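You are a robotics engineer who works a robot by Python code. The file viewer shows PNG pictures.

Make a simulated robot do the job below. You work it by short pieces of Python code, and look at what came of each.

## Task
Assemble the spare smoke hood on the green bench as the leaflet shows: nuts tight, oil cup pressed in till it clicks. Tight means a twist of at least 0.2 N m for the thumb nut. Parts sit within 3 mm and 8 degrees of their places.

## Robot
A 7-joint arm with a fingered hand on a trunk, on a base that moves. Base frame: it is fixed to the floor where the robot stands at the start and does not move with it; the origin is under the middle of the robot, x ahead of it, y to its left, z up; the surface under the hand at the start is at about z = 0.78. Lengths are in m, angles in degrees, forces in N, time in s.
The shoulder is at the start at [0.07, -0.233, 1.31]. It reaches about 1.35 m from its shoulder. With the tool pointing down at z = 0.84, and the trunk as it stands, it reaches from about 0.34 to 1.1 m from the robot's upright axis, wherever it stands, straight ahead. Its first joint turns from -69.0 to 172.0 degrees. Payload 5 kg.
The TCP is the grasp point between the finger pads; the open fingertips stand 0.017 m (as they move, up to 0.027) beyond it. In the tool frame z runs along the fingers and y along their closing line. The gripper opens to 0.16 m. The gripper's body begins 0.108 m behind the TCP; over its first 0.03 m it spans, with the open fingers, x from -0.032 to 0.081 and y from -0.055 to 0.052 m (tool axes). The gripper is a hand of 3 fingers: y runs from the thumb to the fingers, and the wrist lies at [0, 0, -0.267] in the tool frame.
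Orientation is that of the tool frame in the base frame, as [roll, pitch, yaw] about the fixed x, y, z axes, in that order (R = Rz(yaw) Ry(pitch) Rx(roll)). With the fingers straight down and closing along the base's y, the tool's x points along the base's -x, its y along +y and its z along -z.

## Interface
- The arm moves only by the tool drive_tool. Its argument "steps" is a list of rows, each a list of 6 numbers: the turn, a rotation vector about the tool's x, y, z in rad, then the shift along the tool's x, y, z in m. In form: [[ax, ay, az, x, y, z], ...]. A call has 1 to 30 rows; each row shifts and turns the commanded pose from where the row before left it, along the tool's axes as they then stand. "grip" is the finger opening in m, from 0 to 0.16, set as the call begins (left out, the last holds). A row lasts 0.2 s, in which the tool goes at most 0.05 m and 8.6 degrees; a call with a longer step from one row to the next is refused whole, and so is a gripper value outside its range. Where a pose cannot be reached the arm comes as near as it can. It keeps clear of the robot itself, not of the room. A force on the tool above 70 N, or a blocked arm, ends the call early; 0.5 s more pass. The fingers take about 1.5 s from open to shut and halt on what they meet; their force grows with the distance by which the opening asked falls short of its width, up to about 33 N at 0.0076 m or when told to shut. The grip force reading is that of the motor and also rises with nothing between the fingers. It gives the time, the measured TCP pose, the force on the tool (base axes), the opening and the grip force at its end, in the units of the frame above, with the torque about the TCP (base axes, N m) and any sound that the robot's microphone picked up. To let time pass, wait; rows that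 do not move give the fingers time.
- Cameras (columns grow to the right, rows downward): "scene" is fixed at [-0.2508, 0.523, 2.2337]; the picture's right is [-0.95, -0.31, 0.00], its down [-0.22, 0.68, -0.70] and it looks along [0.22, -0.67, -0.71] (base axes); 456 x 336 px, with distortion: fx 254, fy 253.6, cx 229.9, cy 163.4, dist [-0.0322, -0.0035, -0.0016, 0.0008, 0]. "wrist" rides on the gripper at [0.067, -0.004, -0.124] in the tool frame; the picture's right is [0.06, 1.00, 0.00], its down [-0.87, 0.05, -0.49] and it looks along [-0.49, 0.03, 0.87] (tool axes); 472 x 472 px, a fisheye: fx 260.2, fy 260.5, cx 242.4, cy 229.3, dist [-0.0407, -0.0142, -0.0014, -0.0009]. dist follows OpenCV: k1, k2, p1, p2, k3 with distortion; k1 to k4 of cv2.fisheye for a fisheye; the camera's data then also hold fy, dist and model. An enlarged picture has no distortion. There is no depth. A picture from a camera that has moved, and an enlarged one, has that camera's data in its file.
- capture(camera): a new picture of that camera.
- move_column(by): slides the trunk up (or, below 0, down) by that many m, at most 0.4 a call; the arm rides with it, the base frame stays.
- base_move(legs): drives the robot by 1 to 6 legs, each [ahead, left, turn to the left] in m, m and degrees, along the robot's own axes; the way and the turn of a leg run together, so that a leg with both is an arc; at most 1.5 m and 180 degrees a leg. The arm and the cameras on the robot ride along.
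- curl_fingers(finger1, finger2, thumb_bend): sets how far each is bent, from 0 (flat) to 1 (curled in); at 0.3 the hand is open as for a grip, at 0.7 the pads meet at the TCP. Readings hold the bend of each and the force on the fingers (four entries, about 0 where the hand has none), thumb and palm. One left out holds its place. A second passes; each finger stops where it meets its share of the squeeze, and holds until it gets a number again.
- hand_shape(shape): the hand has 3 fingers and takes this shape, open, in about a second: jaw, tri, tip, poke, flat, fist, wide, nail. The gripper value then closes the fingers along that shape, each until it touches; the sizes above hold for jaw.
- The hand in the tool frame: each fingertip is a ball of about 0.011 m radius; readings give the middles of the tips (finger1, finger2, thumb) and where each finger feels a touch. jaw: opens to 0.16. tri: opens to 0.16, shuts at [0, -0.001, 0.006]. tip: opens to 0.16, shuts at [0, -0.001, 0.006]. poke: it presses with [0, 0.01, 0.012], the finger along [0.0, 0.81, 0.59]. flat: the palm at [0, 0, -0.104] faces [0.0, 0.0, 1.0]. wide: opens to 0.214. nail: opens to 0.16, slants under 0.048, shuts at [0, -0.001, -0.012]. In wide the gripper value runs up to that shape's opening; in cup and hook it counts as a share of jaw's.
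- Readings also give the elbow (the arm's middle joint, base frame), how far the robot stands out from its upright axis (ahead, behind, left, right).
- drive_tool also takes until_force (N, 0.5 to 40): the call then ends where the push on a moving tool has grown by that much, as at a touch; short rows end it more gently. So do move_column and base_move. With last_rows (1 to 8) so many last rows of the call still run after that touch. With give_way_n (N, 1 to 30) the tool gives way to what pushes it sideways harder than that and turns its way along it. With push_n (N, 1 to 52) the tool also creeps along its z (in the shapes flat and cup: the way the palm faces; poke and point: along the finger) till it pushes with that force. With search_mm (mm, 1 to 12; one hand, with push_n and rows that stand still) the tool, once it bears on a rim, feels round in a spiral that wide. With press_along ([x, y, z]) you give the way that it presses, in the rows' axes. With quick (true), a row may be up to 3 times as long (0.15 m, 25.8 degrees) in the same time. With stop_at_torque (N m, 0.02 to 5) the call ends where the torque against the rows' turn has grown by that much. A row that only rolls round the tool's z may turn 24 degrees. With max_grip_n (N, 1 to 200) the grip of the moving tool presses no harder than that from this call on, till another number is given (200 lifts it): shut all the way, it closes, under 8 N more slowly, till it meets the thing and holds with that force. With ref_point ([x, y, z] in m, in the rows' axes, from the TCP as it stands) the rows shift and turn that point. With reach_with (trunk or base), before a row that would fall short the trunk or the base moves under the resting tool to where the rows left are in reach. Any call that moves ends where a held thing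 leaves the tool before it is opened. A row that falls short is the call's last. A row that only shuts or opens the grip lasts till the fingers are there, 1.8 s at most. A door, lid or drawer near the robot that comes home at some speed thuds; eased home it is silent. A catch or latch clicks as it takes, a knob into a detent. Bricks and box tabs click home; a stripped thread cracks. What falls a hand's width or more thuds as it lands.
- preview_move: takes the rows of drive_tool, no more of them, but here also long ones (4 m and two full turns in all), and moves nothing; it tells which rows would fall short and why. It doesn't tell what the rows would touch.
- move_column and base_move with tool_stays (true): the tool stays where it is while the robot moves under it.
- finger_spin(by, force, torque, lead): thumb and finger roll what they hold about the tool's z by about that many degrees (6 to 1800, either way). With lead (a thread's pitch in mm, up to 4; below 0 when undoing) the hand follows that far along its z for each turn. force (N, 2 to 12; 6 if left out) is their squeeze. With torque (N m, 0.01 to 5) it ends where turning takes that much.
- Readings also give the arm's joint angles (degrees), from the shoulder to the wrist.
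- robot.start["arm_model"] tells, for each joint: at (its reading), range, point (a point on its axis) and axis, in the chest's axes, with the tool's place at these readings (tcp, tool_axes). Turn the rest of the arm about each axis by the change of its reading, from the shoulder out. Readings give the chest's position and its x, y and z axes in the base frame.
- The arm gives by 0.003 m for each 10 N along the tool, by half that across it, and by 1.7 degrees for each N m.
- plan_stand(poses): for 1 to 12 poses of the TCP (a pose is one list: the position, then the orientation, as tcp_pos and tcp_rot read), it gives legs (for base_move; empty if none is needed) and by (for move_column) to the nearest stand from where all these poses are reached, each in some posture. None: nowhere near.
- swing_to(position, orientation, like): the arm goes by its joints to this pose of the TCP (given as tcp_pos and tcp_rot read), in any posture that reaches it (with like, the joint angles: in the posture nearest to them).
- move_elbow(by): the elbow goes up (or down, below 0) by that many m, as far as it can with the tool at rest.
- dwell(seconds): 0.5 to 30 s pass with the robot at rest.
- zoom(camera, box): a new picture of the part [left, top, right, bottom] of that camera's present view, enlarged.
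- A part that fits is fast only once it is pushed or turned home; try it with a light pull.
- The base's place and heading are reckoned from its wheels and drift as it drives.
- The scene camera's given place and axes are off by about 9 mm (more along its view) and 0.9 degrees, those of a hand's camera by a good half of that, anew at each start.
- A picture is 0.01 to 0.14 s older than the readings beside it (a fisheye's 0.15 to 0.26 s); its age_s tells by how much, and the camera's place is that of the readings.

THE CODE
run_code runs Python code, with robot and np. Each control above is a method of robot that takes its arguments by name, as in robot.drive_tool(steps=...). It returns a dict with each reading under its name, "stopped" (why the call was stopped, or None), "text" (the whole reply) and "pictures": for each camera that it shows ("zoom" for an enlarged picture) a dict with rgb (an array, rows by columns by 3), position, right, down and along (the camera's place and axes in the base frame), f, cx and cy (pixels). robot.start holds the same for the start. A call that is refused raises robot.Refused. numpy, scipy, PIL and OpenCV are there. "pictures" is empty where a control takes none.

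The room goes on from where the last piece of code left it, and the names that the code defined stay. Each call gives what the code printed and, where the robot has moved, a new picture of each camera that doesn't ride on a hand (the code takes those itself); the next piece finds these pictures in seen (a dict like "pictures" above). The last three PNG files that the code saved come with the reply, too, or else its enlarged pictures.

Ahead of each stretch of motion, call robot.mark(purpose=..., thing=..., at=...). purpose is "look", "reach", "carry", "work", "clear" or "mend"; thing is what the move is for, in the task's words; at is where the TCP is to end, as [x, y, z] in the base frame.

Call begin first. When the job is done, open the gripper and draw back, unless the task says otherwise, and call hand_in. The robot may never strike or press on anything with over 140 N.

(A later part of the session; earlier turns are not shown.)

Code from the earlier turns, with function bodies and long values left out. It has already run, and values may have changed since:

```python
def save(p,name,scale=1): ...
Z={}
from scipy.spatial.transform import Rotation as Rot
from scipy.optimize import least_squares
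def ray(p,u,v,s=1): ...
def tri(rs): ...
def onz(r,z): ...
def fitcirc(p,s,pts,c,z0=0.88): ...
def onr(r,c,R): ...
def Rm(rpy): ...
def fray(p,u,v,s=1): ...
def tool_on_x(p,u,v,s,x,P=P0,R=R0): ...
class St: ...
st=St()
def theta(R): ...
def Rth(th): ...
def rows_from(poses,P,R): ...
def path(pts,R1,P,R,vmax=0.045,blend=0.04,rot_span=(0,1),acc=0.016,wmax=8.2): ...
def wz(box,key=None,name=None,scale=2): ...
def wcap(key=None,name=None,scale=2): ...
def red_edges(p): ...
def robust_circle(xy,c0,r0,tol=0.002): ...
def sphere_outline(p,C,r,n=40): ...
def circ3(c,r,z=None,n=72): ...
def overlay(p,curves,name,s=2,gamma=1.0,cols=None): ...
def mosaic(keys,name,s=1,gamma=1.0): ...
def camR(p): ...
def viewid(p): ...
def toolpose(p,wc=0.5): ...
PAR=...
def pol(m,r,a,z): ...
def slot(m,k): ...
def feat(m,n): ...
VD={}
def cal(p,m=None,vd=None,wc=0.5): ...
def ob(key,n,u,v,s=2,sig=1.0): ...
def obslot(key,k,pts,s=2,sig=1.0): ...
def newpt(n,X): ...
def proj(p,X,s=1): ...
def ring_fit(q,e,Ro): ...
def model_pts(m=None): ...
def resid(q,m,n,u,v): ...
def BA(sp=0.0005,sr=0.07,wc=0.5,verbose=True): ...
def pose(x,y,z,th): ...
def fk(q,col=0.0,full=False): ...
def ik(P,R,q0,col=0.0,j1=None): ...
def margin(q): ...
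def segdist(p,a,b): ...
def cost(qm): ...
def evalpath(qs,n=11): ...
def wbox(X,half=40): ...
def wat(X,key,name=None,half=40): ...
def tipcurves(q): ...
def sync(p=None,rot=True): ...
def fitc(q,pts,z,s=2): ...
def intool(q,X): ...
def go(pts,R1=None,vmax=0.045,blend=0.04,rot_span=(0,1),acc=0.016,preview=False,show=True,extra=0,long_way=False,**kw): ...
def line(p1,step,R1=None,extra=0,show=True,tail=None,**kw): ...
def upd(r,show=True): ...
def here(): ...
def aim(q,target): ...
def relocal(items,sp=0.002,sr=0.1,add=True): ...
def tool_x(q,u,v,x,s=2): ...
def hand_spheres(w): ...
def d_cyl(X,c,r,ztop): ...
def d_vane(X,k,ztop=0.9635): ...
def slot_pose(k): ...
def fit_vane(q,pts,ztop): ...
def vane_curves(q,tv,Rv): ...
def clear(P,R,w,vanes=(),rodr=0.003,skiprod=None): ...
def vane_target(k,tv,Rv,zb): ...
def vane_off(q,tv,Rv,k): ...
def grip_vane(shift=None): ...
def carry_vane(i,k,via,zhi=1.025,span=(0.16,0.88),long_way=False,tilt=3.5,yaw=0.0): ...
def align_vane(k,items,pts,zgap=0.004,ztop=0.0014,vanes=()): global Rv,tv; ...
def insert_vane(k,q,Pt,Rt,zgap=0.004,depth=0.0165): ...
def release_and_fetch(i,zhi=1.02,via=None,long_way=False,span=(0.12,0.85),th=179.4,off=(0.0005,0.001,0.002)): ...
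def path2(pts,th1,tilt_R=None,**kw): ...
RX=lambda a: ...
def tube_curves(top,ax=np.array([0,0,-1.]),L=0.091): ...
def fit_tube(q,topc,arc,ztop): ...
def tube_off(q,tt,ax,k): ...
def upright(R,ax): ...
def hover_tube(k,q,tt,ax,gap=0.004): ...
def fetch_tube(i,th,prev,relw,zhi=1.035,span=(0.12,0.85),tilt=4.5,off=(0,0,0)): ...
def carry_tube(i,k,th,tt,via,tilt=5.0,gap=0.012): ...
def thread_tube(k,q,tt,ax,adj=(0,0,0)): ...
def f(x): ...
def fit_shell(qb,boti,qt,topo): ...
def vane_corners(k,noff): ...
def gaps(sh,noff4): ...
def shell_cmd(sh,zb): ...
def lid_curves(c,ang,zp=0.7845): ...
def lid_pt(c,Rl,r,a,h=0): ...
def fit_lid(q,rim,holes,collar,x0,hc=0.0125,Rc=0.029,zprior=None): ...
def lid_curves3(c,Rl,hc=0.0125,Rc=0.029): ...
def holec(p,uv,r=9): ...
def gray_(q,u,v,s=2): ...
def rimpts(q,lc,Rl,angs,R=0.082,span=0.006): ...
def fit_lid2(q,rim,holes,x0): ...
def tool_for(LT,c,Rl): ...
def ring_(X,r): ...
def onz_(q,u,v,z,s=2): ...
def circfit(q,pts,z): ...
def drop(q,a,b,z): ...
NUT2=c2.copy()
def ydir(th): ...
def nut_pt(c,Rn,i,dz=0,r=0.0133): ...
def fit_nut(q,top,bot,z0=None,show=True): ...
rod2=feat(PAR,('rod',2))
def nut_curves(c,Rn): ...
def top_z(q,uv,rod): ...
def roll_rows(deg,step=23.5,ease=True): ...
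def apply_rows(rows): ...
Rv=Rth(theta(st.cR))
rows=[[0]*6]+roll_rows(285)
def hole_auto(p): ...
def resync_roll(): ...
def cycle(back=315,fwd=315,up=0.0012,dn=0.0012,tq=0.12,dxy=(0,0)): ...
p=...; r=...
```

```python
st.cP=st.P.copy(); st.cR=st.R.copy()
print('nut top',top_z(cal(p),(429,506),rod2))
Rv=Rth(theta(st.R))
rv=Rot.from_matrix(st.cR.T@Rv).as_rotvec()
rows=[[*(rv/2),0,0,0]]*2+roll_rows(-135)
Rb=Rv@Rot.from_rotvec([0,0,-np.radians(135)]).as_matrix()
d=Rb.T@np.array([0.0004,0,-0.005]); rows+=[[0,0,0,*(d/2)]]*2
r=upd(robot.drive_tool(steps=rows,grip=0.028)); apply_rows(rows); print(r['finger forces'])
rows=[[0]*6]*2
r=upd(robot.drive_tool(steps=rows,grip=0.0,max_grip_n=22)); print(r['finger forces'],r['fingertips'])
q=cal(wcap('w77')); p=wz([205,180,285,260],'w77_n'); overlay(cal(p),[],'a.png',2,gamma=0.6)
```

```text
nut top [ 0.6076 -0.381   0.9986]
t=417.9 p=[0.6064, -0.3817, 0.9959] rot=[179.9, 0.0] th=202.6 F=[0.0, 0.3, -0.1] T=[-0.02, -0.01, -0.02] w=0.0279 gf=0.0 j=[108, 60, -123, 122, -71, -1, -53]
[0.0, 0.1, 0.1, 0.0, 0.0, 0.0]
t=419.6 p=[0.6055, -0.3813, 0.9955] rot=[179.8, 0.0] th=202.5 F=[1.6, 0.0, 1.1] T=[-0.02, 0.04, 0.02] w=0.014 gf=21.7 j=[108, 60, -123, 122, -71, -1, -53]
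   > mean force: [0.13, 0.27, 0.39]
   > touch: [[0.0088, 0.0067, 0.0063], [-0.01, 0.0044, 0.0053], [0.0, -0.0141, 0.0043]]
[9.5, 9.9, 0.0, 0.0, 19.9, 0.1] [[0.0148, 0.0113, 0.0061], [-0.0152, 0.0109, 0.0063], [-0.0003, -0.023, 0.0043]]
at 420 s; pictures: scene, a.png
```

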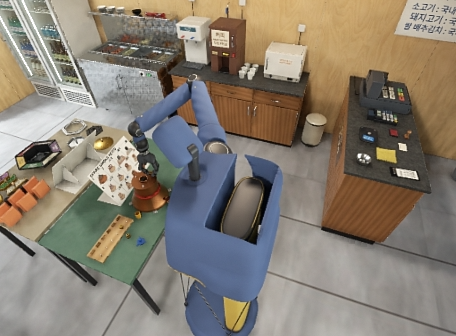

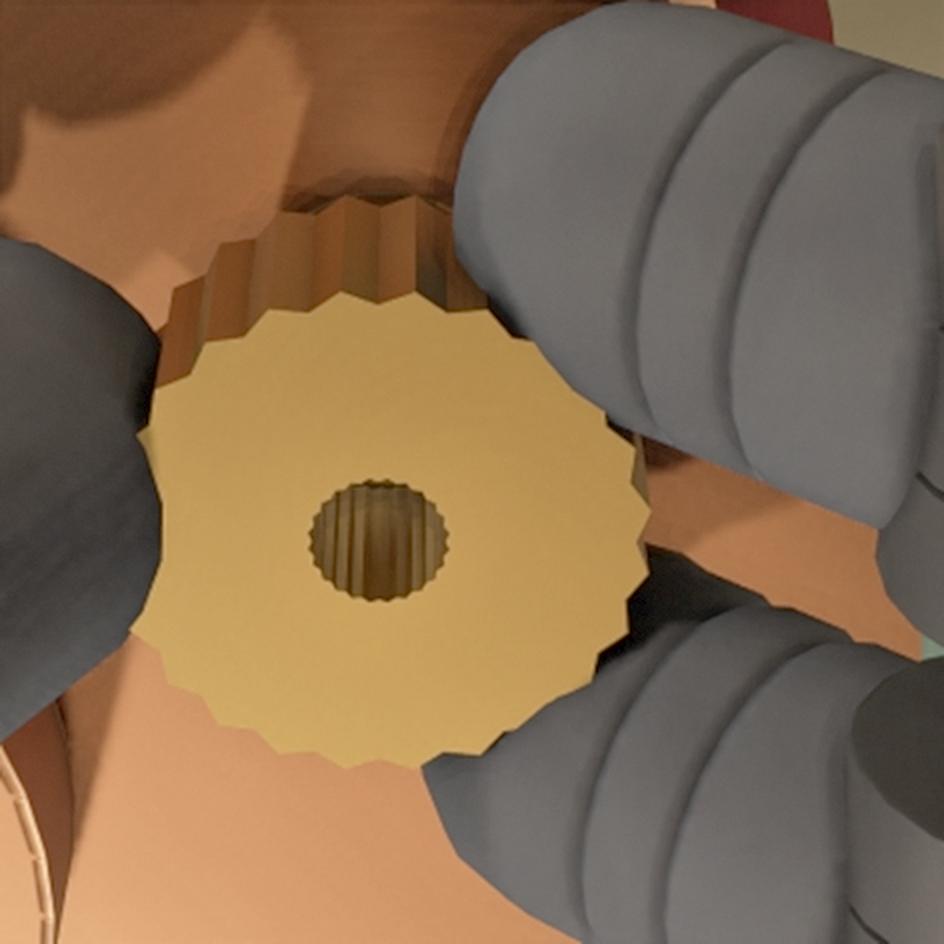

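```python
top={0:(341,291),1:(415,291),2:(487,308),23:(270,309),22:(205,342),6:(651,510),7:(649,574),8:(628,635),9:(594,684),11:(482,754),13:(349,767),14:(280,753),15:(218,724),16:(166,682),17:(130,629),20:(137,436)}
bot={0:(347,196),1:(416,197),23:(281,212),22:(221,244),21:(173,289)}
c_,R_,ct_,ax_=fit_nut(cal(p),top,bot)
ref=[float(ct_[0]),float(ct_[1]),0.006]
def twist(deg,step,ref,tq):
    n=int(round(deg/step)); rows=[[0,0,float(np.radians(step)),0,0,0]]*n
    r=upd(robot.drive_tool(steps=rows,ref_point=ref,stop_at_torque=tq)); st.cP=st.P.copy(); st.cR=st.R.copy(); print(r['finger forces']); return r
r=twist(63,3,ref,0.3)
q=cal(wcap('w78')); p=wz([205,180,285,260],'w78_n'); overlay(cal(p),[],'a.png',2,gamma=0.6)
```

```text
top [ 0.6069 -0.3814  0.9964] up [ 0.0086 -0.0077  0.9999] rms 2.97 | in tool top [ 0.0007 -0.0024 -0.0009] axis [-0.0106  0.0015  0.9999] stem end [ 0.0004 -0.0024  0.0261]
t=424.9 p=[0.6077, -0.3814, 0.9959] rot=[180.0, 0.1] th=159.6 F=[-1.4, 0.1, -0.5] T=[0.05, 0.02, 0.25] w=0.0126 gf=22.3 j=[106, 60, -120, 122, -72, -2, -10]
   > touch: [[0.0086, 0.0077, 0.0061], [-0.0108, 0.0061, 0.006], [0.0021, -0.013, 0.0051]]
   > stopped in row 16: the torque grew by the amount asked; the commanded pose is now the measured one
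[15.6, 12.5, 0.1, 0.0, 21.1, 0.0]
at 425 s; pictures: scene, a.png
```

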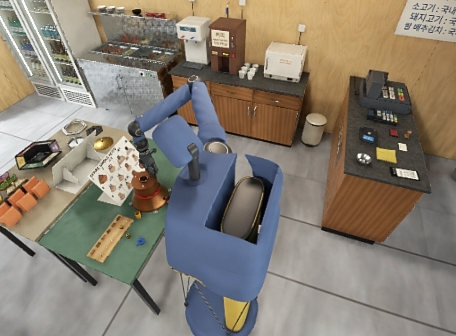

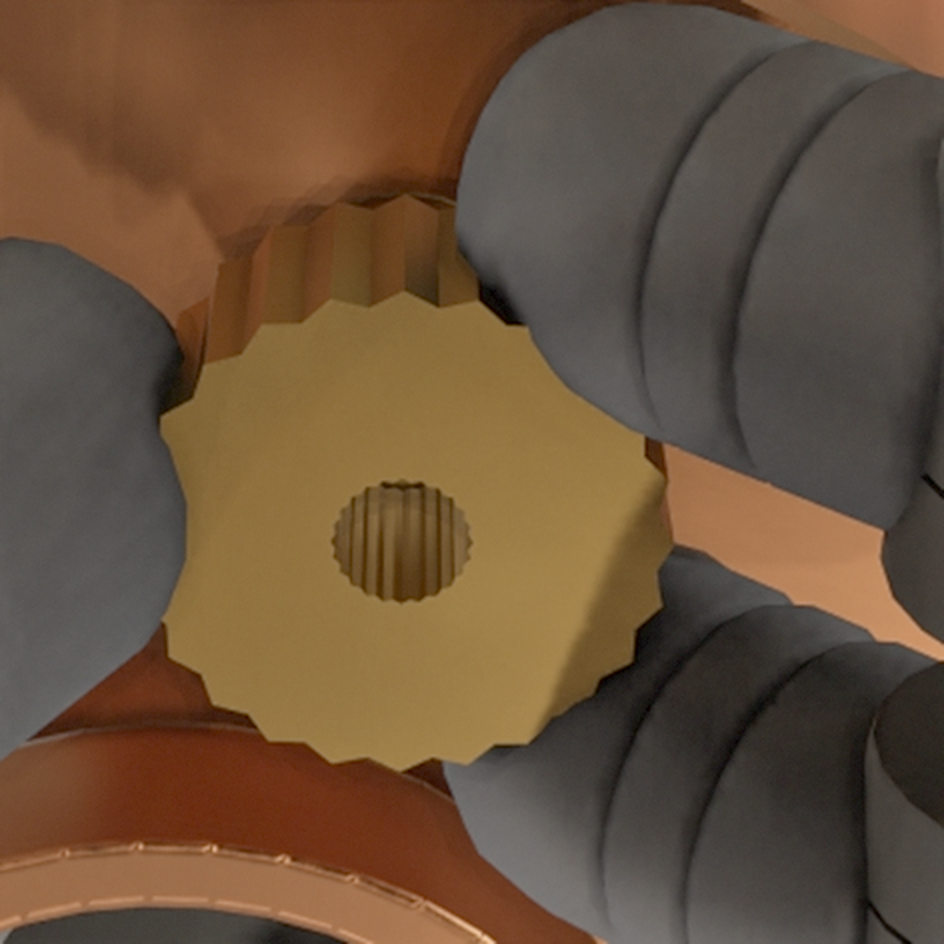

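```python
robot.mark(purpose='clear',thing='thumb nut',at=[0.608,-0.381,1.04])
r=line([st.cP+[0,0,0.001]],0.003,grip=0.03,extra=0,show=False)
tg=NUT2+[0.0005,0.0003,0.0015]; a_=tg+[0.0005,0,0.0015]
robot.mark(purpose='reach',thing='thumb nut',at=tg.tolist())
r=go([st.cP+[0,0,0.05],[0.645,-0.2,1.045],[a_[0],a_[1]-0.01,0.93],a_+[0,0,0.04],a_],230,blend=0.04,rot_span=(0.1,0.8),acc=0.012,grip=0.042,extra=2)
q=cal(wcap('w79','w79.png',2)); p=wz([205,180,285,260],'w79_n','a.png'); print(q['tP'],tg)
```

```text
t=429.7 p=[0.6761, -0.046, 0.8201] rot=[179.9, -0.1] th=229.5 F=[0.1, -0.3, -0.1] T=[0.0, -0.02, -0.01] w=0.0418 gf=0.0 j=[89, 21, -121, 102, -60, -8, -60]
   > mean force: [-0.1, -0.32, -0.31]
   err mm [ 3.08  0.15 -1.3 ] deg [-0.14 -0.01 -0.5 ]
[ 0.6747 -0.046   0.82  ] [ 0.6725 -0.0461  0.8199]
at 430 s; pictures: scene, w79.png, a.png
```

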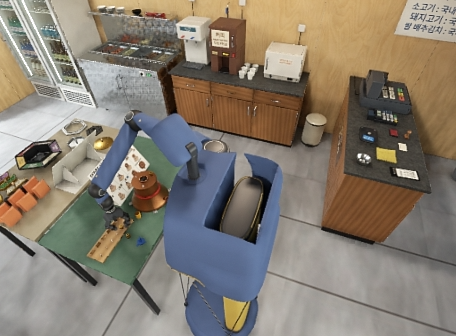

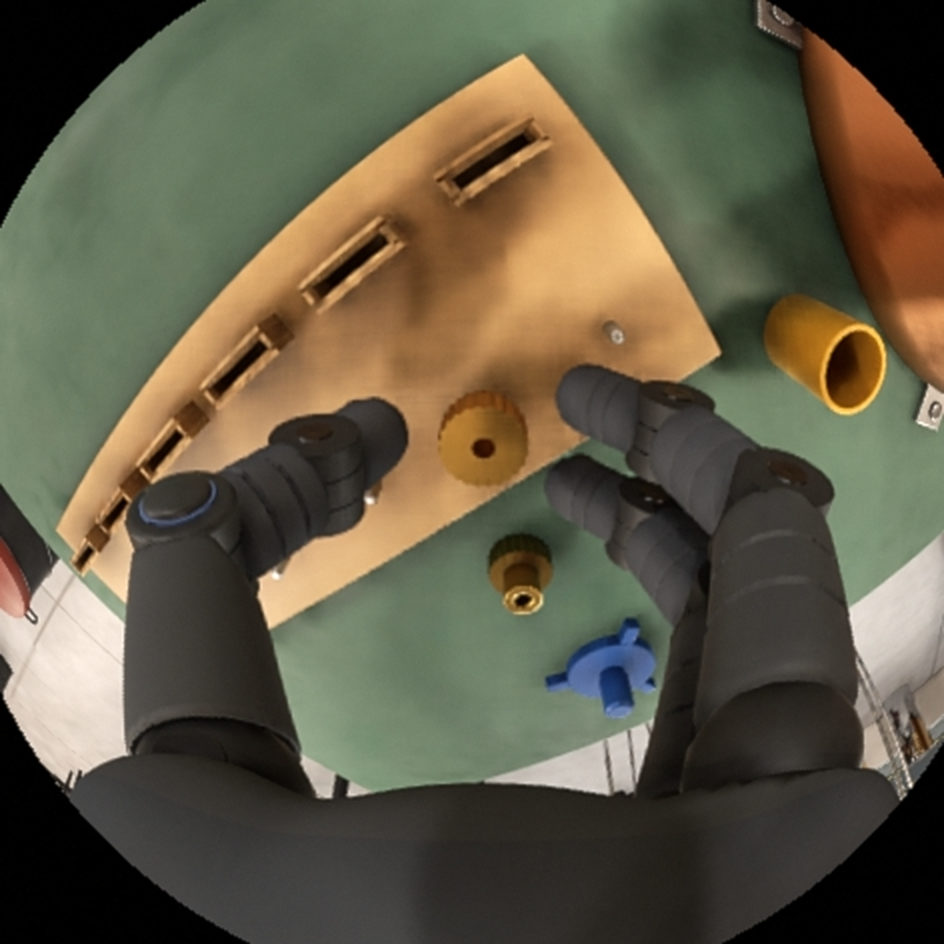

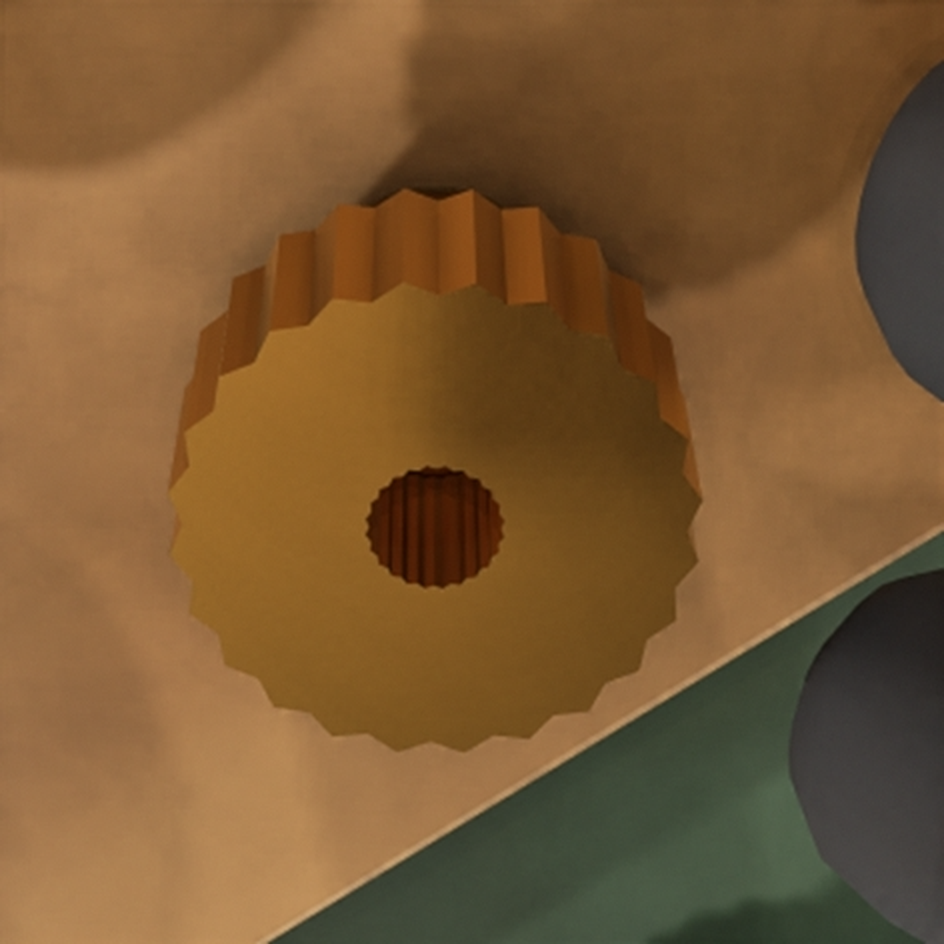

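```python
top={0:(406,283),1:(477,285),2:(547,303),23:(335,298),22:(270,331),21:(218,376),20:(184,432),19:(168,493),18:(171,555),17:(190,613),16:(225,665),15:(273,707),14:(333,736),13:(398,751),12:(465,752),11:(530,738),10:(589,711),9:(639,670),8:(676,619),7:(698,561),6:(703,499)}
bot={0:(406,188),1:(474,190),2:(540,208),23:(338,204),22:(279,234),21:(233,277)}
c_,R_,ct_,ax_=fit_nut(cal(p),top,bot)
wz([265,300,340,370],'w79_cap'); wz([235,260,285,315],'w79_n3'); wz([375,140,450,215],'w79_cup'); wz([285,145,330,190],'w79_peg'); wz([125,225,205,305],'w79_pegs')
r=upd(robot.drive_tool(steps=[[0]*6]*2,grip=0.0,max_grip_n=8)); print(r['fingertips'],r['finger forces'])
rod0=feat(PAR,('rod',0)); Rg=Rth(300)
tg=rod0+[0,0,0.007]-Rg@(ct_+0.027*np.array([0,0,1.])); print(tg)
a_=tg+np.array([0.0005,0,0.0015])
robot.mark(purpose='carry',thing='thumb nut',at=(tg-[0,0,0.017]).tolist())
r=go([st.cP+[0,0,0.06],[0.68,-0.11,1.0],[0.69,-0.22,1.045],[a_[0],a_[1]+0.02,1.04],a_],Rg,blend=0.04,rot_span=(0.15,0.9),acc=0.010,extra=2)
print(r['fingertips'],r['finger forces'])
q=cal(wcap('w80','w80.png',2)); p=wz([205,180,285,260],'w80_n'); overlay(cal(p),[ring_(rod0-[0,0,0.0145],0.0029)],'a.png',2,gamma=0.6)
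print(q['tP'])
```

```text
top [ 0.6745 -0.0463  0.8182] up [-0.     -0.0027  1.    ] rms 0.85 | in tool top [0.0001 0.0003 0.0018] axis [-0.0039 -0.0033  1.    ] stem end [-0.0001  0.0003  0.0288]
t=431.8 p=[0.6759, -0.046, 0.82] rot=[179.9, -0.1] th=229.4 F=[0.2, 1.0, 0.1] T=[0.03, 0.0, 0.01] w=0.0151 gf=6.3 j=[89, 21, -121, 102, -60, -8, -60]
   > mean force: [0.17, 0.49, 0.11]
   > touch: [[0.0074, 0.0118, 0.0058], [-0.0112, 0.0115, 0.0062], [0.0009, -0.0093, 0.006]]
[[0.0146, 0.0171, 0.0059], [-0.0152, 0.0185, 0.0077], [-0.0002, -0.0195, 0.0045]] [1.7, 3.9, 0.1, 0.0, 5.5, 0.0]
[ 0.6954 -0.3317  1.0193]
t=435.5 p=[0.6957, -0.3327, 1.0203] rot=[180.0, 0.0] th=299.6 F=[-0.1, 0.1, -0.2] T=[0.01, 0.0, -0.03] w=0.0143 gf=7.9 j=[111, 48, -126, 112, -66, 5, -149]
   > mean force: [0.06, 0.27, -0.59]
   > touch: [[0.0072, 0.0118, 0.0057], [-0.0102, 0.0118, 0.0059], [0.0016, -0.009, 0.0051]]
   err mm [-0.21 -1.02 -0.49] deg [-0.  -0.  -0.4]
[[0.0146, 0.0171, 0.0059], [-0.0155, 0.0181, 0.0052], [-0.0001, -0.0183, 0.0045]] [2.6, 5.5, 0.0, 0.1, 6.4, 0.1]
[ 0.6953 -0.3332  1.0207]
at 436 s; pictures: scene, w80.png, a.png
```

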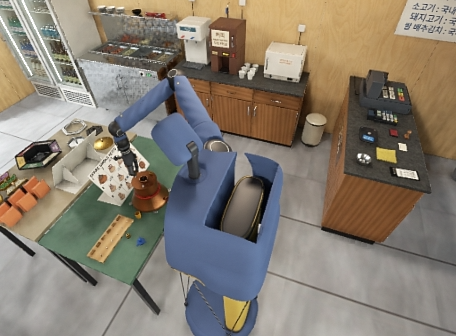

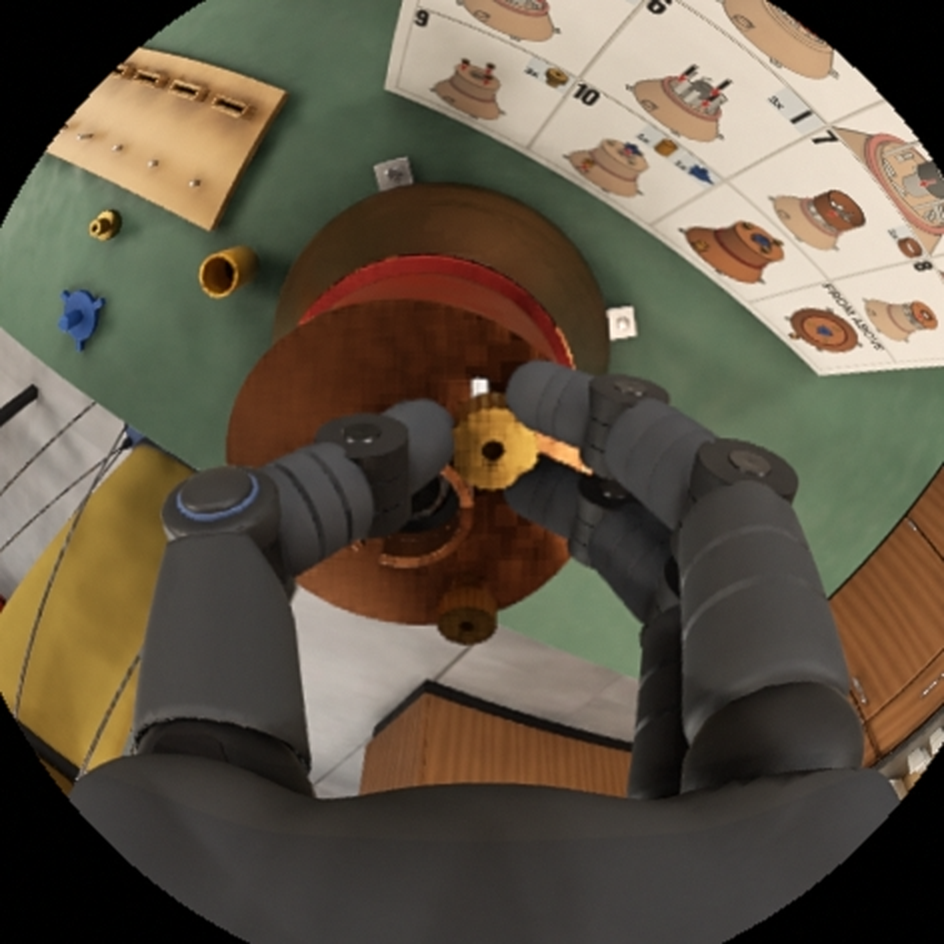

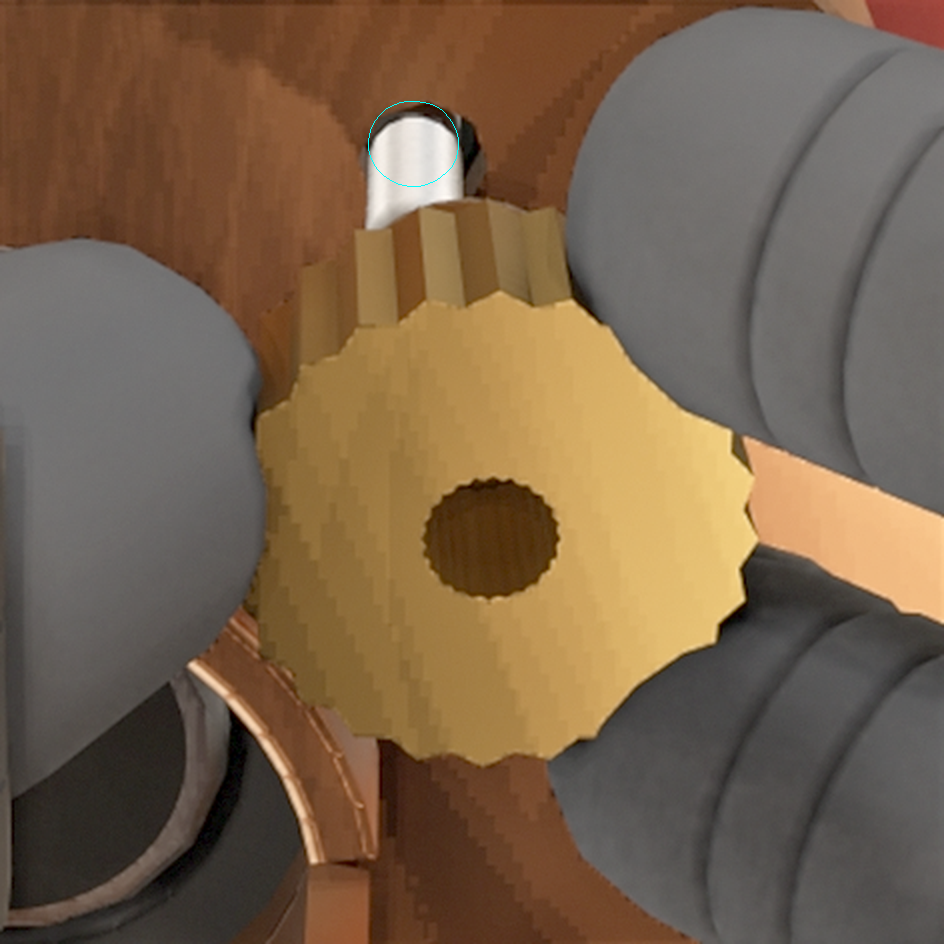

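```python
for key,X in(('w80_C',feat(PAR,('bolt','C'))),('w80_D',feat(PAR,('bolt','D')))):
    p_=wat(X,key,None,20); overlay(cal(p_),[X[None]],key+'.png',1); print(key,proj(cal(p_),X,2))
X=np.r_[rod2[:2],0.996]; p_=wat(X,'w80_n1',None,25); overlay(cal(p_),[X[None],ring_(X,0.0133),ring_(np.r_[rod2[:2],0.969],0.0075)],'b.png',2,gamma=0.6)
top={0:(427,301),1:(499,291),2:(571,301),6:(755,478),7:(758,541),8:(746,600),9:(716,641),12:(552,761),13:(484,767),14:(417,760),15:(353,735),22:(300,368),23:(358,327),21:(256,420)}
bot={0:(419,208),1:(487,201),2:(556,208),23:(355,231),22:(301,266)}
del top[9]
c_,R_,ct_,ax_=fit_nut(cal(Z['w80_n']),top,bot)
```

```text
w80_C [[499.428  516.1678]]
w80_D [[456.517  496.1256]]
top [ 0.6968 -0.336   1.0196] up [ 0.0253 -0.0201  0.9995] rms 1.24 | in tool top [-0.0001  0.0031  0.0011] axis [-0.0122 -0.0305  0.9995] stem end [-0.0004  0.0023  0.0281]
at 436 s; pictures: w80_C.png, w80_D.png, b.png
```

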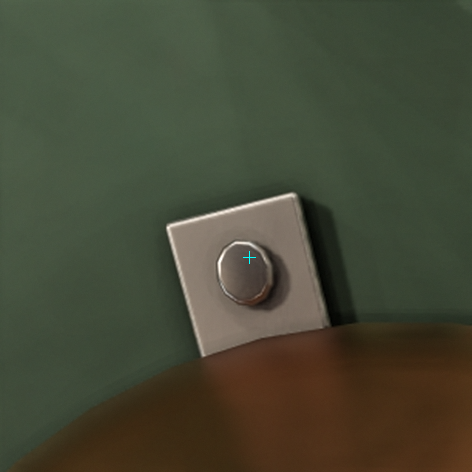

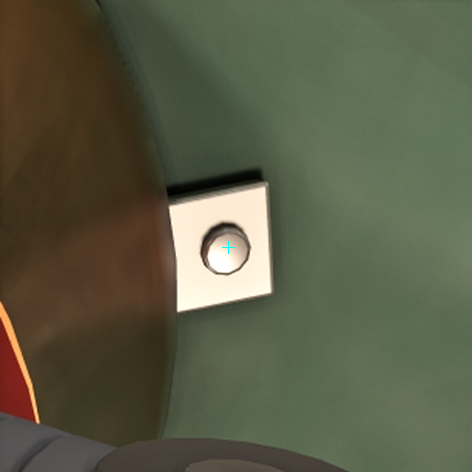

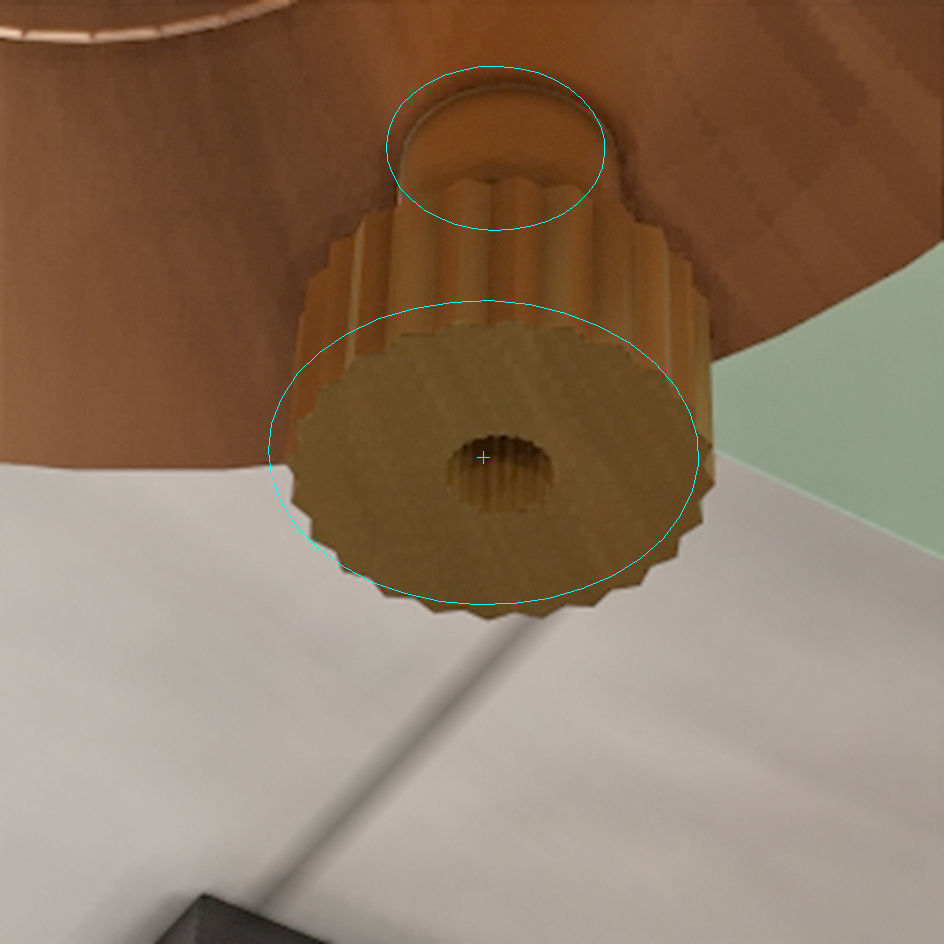

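```python
def reloc2(items,sp=0.002,sr=0.15):
    v=viewid(Z[items[0][0]])
    def f(x):
        r=[]
        for k,X,u,w_ in items:
            qk=cal(Z[k],PAR,{v:x}); o,d=gray_(qk,u,w_,2); e=X-o; r+=list((e-d*(e@d))/(0.0002+0.0005*np.linalg.norm(e)))
        return np.r_[r,x/np.array([sp,sp,sp/2,sr,sr,sr*2])]
    s=least_squares(f,np.zeros(6),x_scale=[1e-3]*3+[0.1]*3); VD[v]=s.x
    print('view shift mm',np.round(s.x[:3]*1000,2),'deg',np.round(s.x[3:],2),'res',np.round(s.fun[:-6],1)); return cal(Z[items[0][0]])
N1TOP=np.r_[rod2[:2],0.996]
reloc2([('w80_C',feat(PAR,('bolt','C')),487,544),('w80_D',feat(PAR,('bolt','D')),454,505),('w80_n1',N1TOP,500,474)])
qn=cal(Z['w80_n']); c_,R_,ct_,ax_=fit_nut(qn,top,bot); end=c_-R_[:,2]*0.027; print('end-tip',np.round((end-rod0)*1000,2))
overlay(qn,[ring_(rod0-[0,0,0.0145],0.0029),ring_(rod0-[0,0,0.002],0.0029)]+nut_curves(c_,R_),'a.png',2,gamma=0.6)
```

```text
view shift mm [1.12 0.9  0.01] deg [-0.07 -0.1  -0.42] res [ 0.5 -0.6 -0.1  0.1  0.3 -0.1 -0.4  0.3  0.2]
top [ 0.6979 -0.3351  1.0196] up [ 0.0235 -0.019   0.9995] rms 1.24 | in tool top [-0.0001  0.0031  0.0011] axis [-0.0122 -0.0305  0.9995] stem end [-0.0004  0.0023  0.0281]
end-tip [ 1.64 -2.62  9.21]
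at 436 s; pictures: a.png
```

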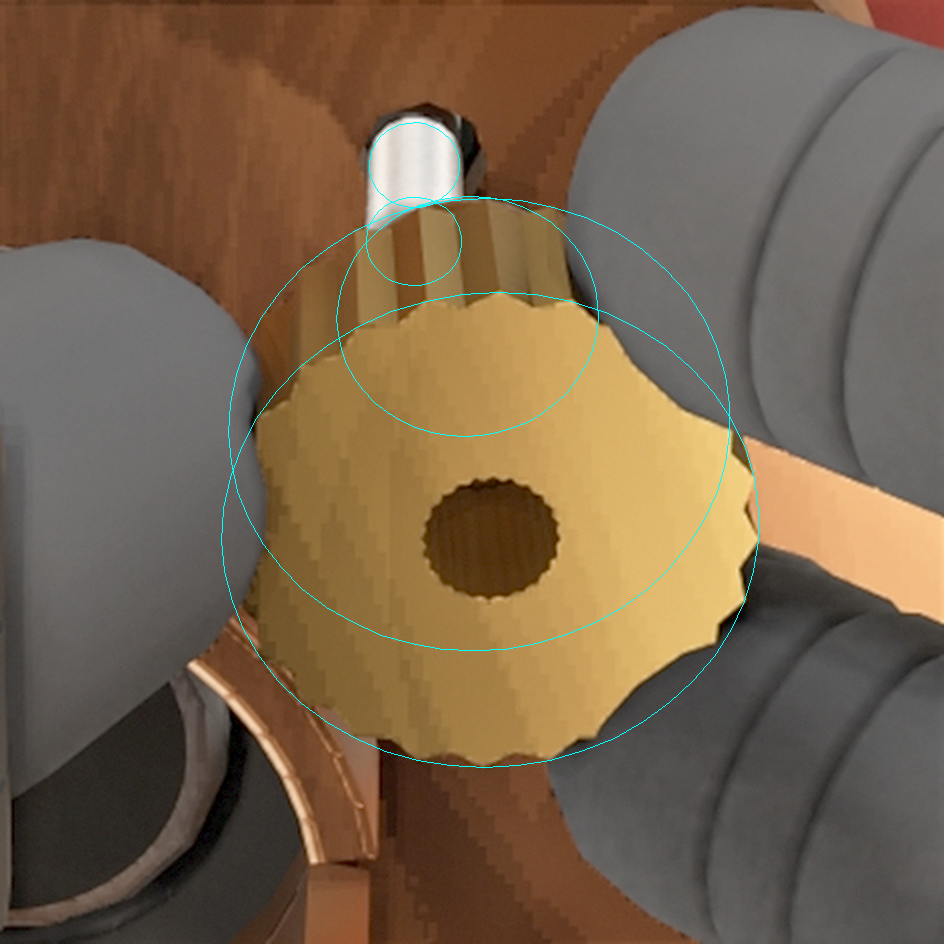

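```python
P0=st.P.copy(); d=np.array([-0.0017,0.0021,0])
r=line([st.cP+d+[0,0,-0.004],st.cP+d+[0,0,-0.024]],[0.0025,0.003],until_force=3.5)
print(r['finger forces'],r['fingertips'],'end-tip now',np.round((end+st.P-P0-rod0)*1000,2))
q=cal(wcap('w81')); p=wz([205,180,285,260],'w81_n'); overlay(cal(p),[],'a.png',2,gamma=0.6)
```

```text
t=437.8 p=[0.6956, -0.3288, 1.0016] rot=[179.9, 0.0] th=299.7 F=[0.1, 3.2, -0.7] T=[0.0, -0.02, 0.04] w=0.0144 gf=8.1 j=[109, 48, -127, 112, -65, 3, -149]
   > touch: [[0.0069, 0.0116, 0.0063], [-0.0096, 0.0106, 0.0055], [0.0023, -0.0087, 0.0054]]
   > stopped in row 9: touch
   err mm [ 1.39  0.78 -0.  ] deg [-0.09 -0.05 -0.3 ]
[3.4, 5.0, 0.0, 0.0, 8.0, 0.0] [[0.0146, 0.0171, 0.0059], [-0.0155, 0.0181, 0.0052], [-0.0007, -0.0193, 0.0054]] end-tip now [ 1.54  1.28 -9.49]
at 438 s; pictures: scene, a.png
```

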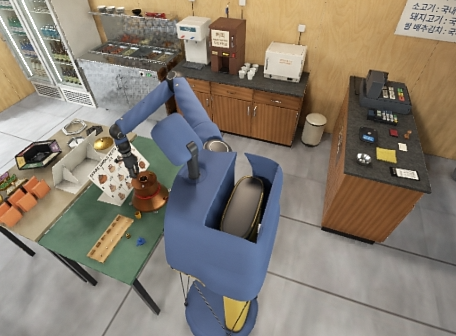

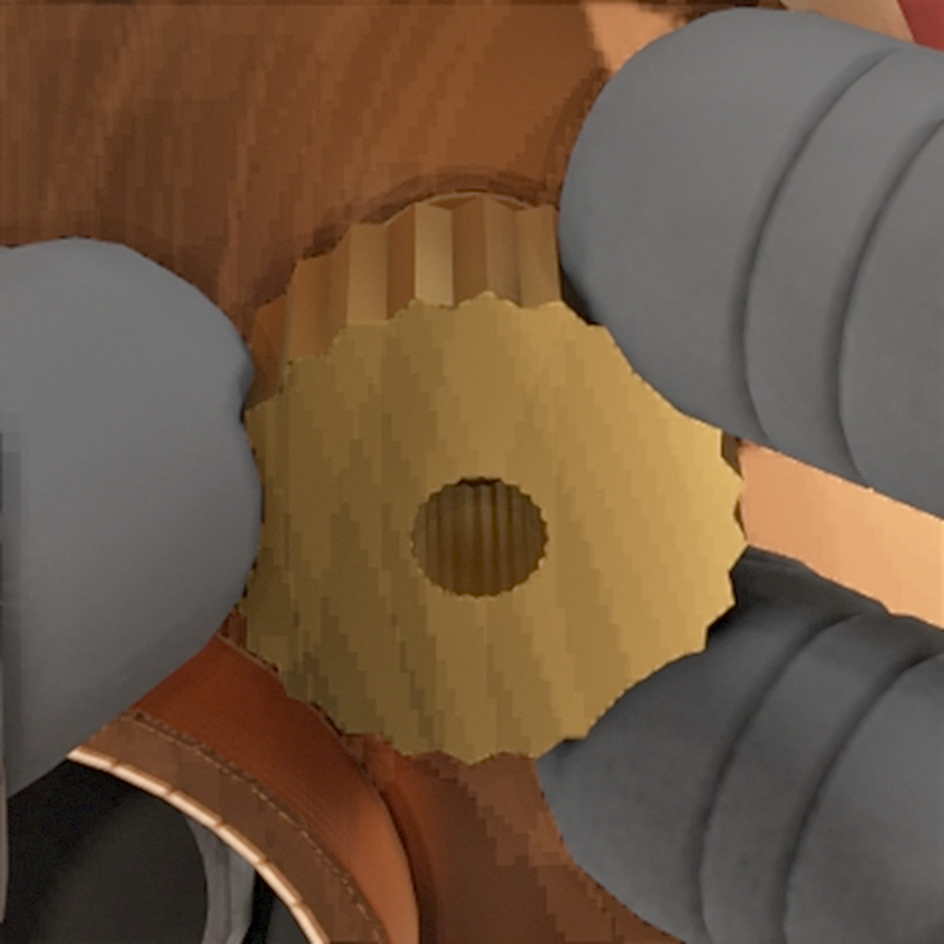

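```python
robot.mark(purpose='work',thing='thumb nut',at=[float(rod0[0]),float(rod0[1]),0.997])
r=line([st.cP+st.cR@np.array([0,0.0024,0.0008])],0.0015,grip=0.028)
def nut_in_tool(p,uv,ztop):
    q=cal(p); X=onz_(q,*uv,ztop); return q['tR'].T@(X-q['tP'])
rows=[[0]*6]+roll_rows(312)
r=upd(robot.drive_tool(steps=rows,grip=0.0,max_grip_n=8,stop_at_torque=0.12)); apply_rows(rows); print(r['finger forces'],r['fingertips'])
q=cal(wcap('w82')); p=wz([205,180,285,260],'w82_n'); overlay(cal(p),[],'a.png',2,gamma=0.6)
```

```text
t=438.7 p=[0.6964, -0.3331, 1.0018] rot=[180.0, 0.0] th=299.6 F=[0.5, 0.3, 0.2] T=[-0.02, 0.02, -0.04] w=0.0279 gf=0.0 j=[109, 48, -127, 112, -65, 4, -149]
   err mm [ 0.99 -1.44  1.  ] deg [-0.  -0.  -0.4]
t=443.1 p=[0.696, -0.3314, 1.0006] rot=[179.9, 0.1] th=347.0 F=[3.4, 0.3, 1.1] T=[0.02, -0.02, 0.02] w=0.0153 gf=8.4 j=[97, 52, -110, 110, -75, -2, 161]
   > touch: [[0.0083, 0.0086, 0.0065], [-0.0102, 0.0068, 0.0074], [0.0025, -0.0129, 0.004]]
[5.3, 5.5, 0.0, 0.0, 5.3, 0.0] [[0.0153, 0.0124, 0.0058], [-0.0148, 0.0137, 0.0071], [0.0, -0.0236, 0.0036]]
at 443 s; pictures: scene, a.png
```

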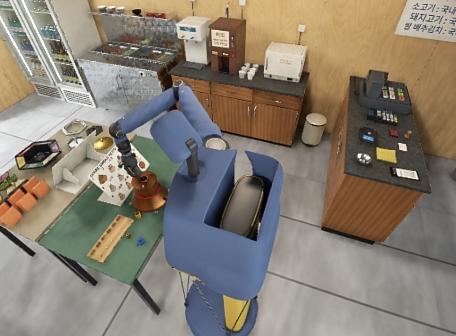

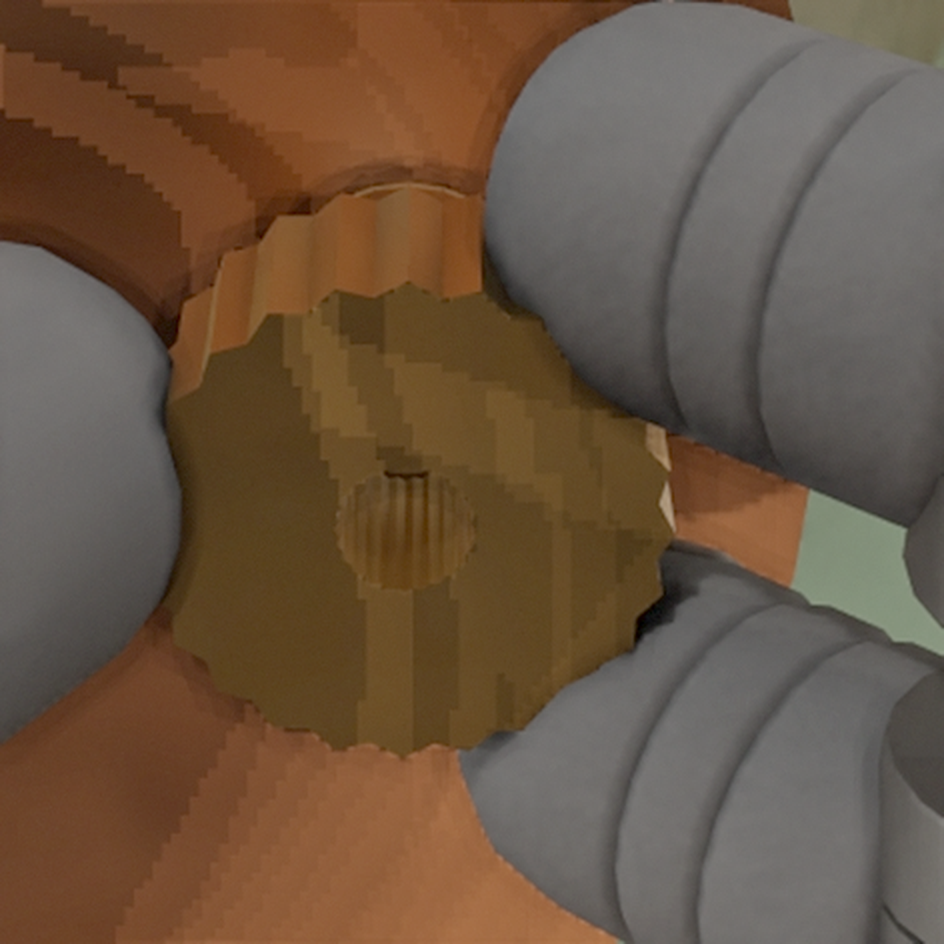

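```python
tot=312
for i in range(5):
    r=cycle(back=325,fwd=325,dxy=(-0.0005,0) if i==0 else (0,0))
    p=wz([205,180,285,260],'w83_n%d'%i)
    if r['stopped']: break
    tot+=325
print(tot,theta(st.R)%360)
overlay(cal(p),[],'a.png',2,gamma=0.5)
```

```text
t=448.3 p=[0.6952, -0.3301, 1.0014] rot=[-180.0, 0.1] th=312.5 F=[0.5, 0.4, -0.5] T=[0.0, -0.01, 0.0] w=0.0283 gf=0.0 j=[112, 46, -132, 112, -60, 4, -161]
t=452.9 p=[0.6953, -0.3316, 1.0001] rot=[180.0, 0.2] th=347.1 F=[0.9, -2.4, 0.6] T=[-0.02, -0.03, 0.01] w=0.0142 gf=8.0 j=[98, 52, -112, 111, -74, -1, 161]
   > touch: [[0.009, 0.0094, 0.0058], [-0.0096, 0.0091, 0.006], [0.0008, -0.0107, 0.004]]
    [3.7, 5.7, 0.0, 0.1, 5.8, 0.0]
t=458.0 p=[0.6966, -0.3317, 1.0022] rot=[180.0, 0.0] th=312.4 F=[0.7, 0.0, 0.7] T=[0.0, 0.0, -0.03] w=0.0282 gf=0.1 j=[112, 46, -132, 112, -60, 4, -161]
t=462.6 p=[0.6965, -0.3319, 1.001] rot=[180.0, 0.1] th=347.2 F=[2.3, -2.4, 0.4] T=[-0.04, -0.03, 0.03] w=0.0155 gf=7.7 j=[98, 52, -112, 111, -74, -1, 161]
   > touch: [[0.0092, 0.0083, 0.0066], [-0.0097, 0.0084, 0.0053], [0.0006, -0.0118, 0.0042]]
    [4.3, 5.4, 0.0, 0.0, 4.5, 0.0]
t=467.8 p=[0.6949, -0.3322, 1.0005] rot=[179.9, 0.1] th=312.2 F=[-0.7, -0.1, 0.6] T=[-0.02, 0.02, 0.02] w=0.0281 gf=0.1 j=[112, 46, -132, 112, -61, 4, -161]
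t=472.2 p=[0.6949, -0.3333, 1.0015] rot=[-179.9, 0.1] th=347.3 F=[-2.3, -1.8, -0.1] T=[-0.01, 0.02, -0.01] w=0.0145 gf=8.4 j=[88, 53, -101, 109, -79, -5, 159]
   > touch: [[0.0088, 0.0091, 0.006], [-0.0101, 0.0082, 0.0059], [0.0, -0.0111, 0.0041]]
    [3.3, 4.9, 0.0, 0.0, 7.7, 0.1]
t=477.3 p=[0.6951, -0.3327, 1.0001] rot=[-180.0, 0.2] th=312.2 F=[-0.3, 0.2, 0.0] T=[-0.03, -0.02, 0.02] w=0.0278 gf=0.1 j=[107, 47, -129, 110, -61, 2, -162]
t=481.7 p=[0.694, -0.3317, 1.0013] rot=[-179.8, -0.3] th=37.7 F=[-0.2, 3.1, -0.5] T=[0.04, -0.04, 0.06] w=0.0144 gf=6.8 j=[93, 52, -107, 110, -76, -3, 109]
   > touch: [[0.0078, 0.0094, 0.0058], [-0.0107, 0.0085, 0.0071], [0.0026, -0.012, 0.0052]]
   > stopped in row 14: the torque grew by the amount asked; the commanded pose is now the measured one
    [4.0, 6.6, 0.0, 0.0, 4.9, 0.1]
1287 37.70104719701942
at 482 s; pictures: scene, a.png
```

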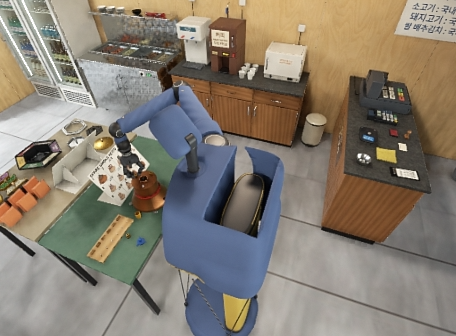

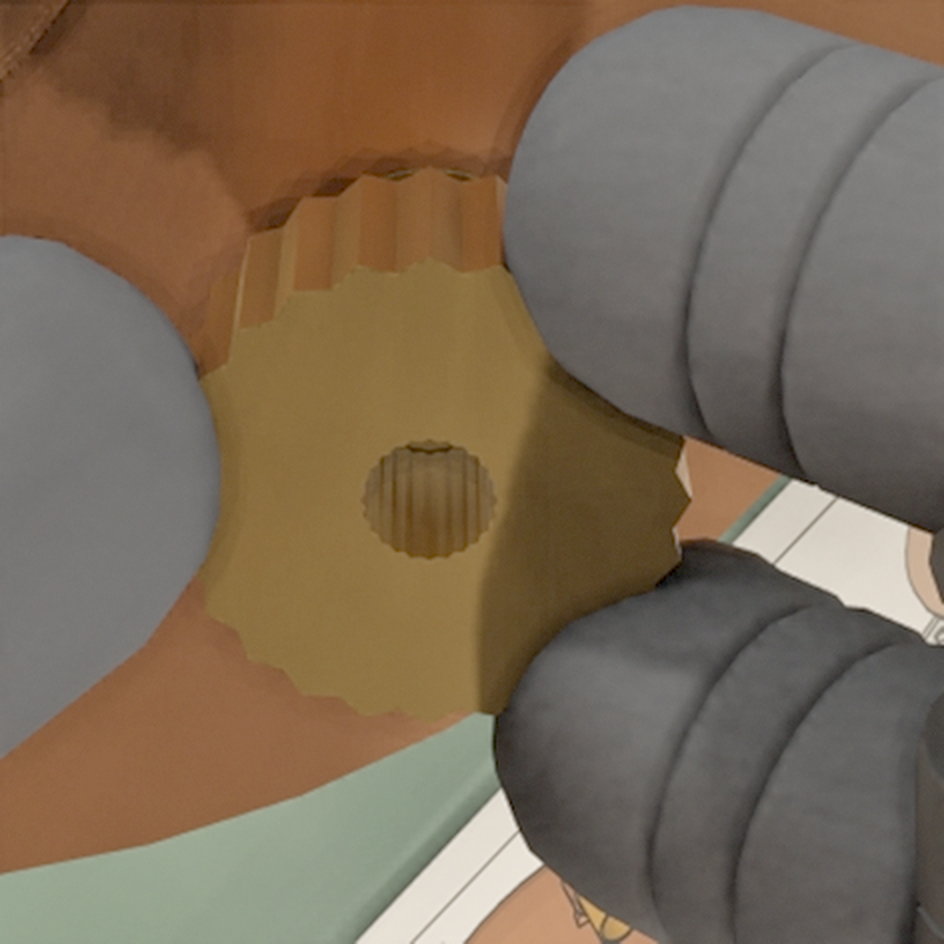

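```python
def final_grip(th_to,dxy,z_to=0.9962):
    st.cP=st.P.copy(); st.cR=st.R.copy()
    Rv=Rth(theta(st.R)); rv=Rot.from_matrix(st.cR.T@Rv).as_rotvec()
    back=(th_to-theta(st.R))%360
    rows=[[*(rv/2),0,0,0]]*2+roll_rows(-back)
    Rb=Rv@Rot.from_rotvec([0,0,-np.radians(back)]).as_matrix()
    d=Rb.T@np.array([dxy[0],dxy[1],z_to-st.P[2]]); rows+=[[0,0,0,*(d/2)]]*2
    r=upd(robot.drive_tool(steps=rows,grip=0.028)); apply_rows(rows); print(r['finger forces'])
    r=upd(robot.drive_tool(steps=[[0]*6]*2,grip=0.0,max_grip_n=22)); print(r['finger forces'],r['fingertips'])
    return r
def ref_from_tips(r,Rn=0.0205):
    t=np.array(r['fingertips'])[:,:2]; A_=np.c_[2*t,np.ones(3)]; s=np.linalg.solve(A_,(t**2).sum(1)); return [float(s[0]),float(s[1]),0.006]
r=final_grip(104,(0.001,0)); ref=ref_from_tips(r); print(ref)
p=wz([205,180,285,260],'w84_n'); overlay(cal(p),[],'a.png',2,gamma=0.6)
r=twist(69,3,ref,0.3)
p=wz([205,180,285,260],'w85_n'); overlay(cal(p),[],'b.png',2,gamma=0.6); q=wcap('w85','w85.png',2)
```

```text
t=483.7 p=[0.6955, -0.3329, 0.9981] rot=[-179.7, 0.3] th=103.8 F=[-0.1, -0.4, 0.1] T=[0.0, 0.04, -0.02] w=0.0279 gf=0.2 j=[100, 51, -117, 110, -70, -2, 44]
[0.0, 0.0, 0.0, 0.0, 0.0, 0.0]
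t=485.0 p=[0.6963, -0.3326, 0.9964] rot=[-179.8, 0.3] th=103.7 F=[-0.2, 0.4, 0.2] T=[0.0, -0.01, 0.0] w=0.0162 gf=19.1 j=[99, 51, -117, 110, -70, -2, 44]
   > mean force: [0.15, 0.0, 0.08]
   > touch: [[0.0093, 0.0074, 0.0061], [-0.0083, 0.0097, 0.0063], [-0.0014, -0.0135, 0.0042]]
[3.9, 3.8, 0.0, 0.1, 7.1, 0.1] [[0.0144, 0.0139, 0.0064], [-0.0153, 0.0151, 0.0065], [0.0003, -0.0224, 0.0036]]
[-0.0010753472507602556, -0.0009773444563162662, 0.006]
t=491.0 p=[0.6961, -0.3322, 0.996] rot=[179.8, -0.2] th=50.3 F=[-1.9, -0.3, -0.1] T=[-0.02, 0.01, 0.17] w=0.0142 gf=22.2 j=[94, 52, -111, 109, -73, -3, 96]
   > touch: [[0.0088, 0.0062, 0.0058], [-0.0107, 0.0084, 0.0053], [0.0006, -0.0118, 0.0045]]
   > stopped in row 20: the torque grew by the amount asked; the commanded pose is now the measured one
[15.3, 11.0, 0.1, 0.1, 19.5, 0.1]
at 491 s; pictures: scene, a.png, b.png, w85.png
```

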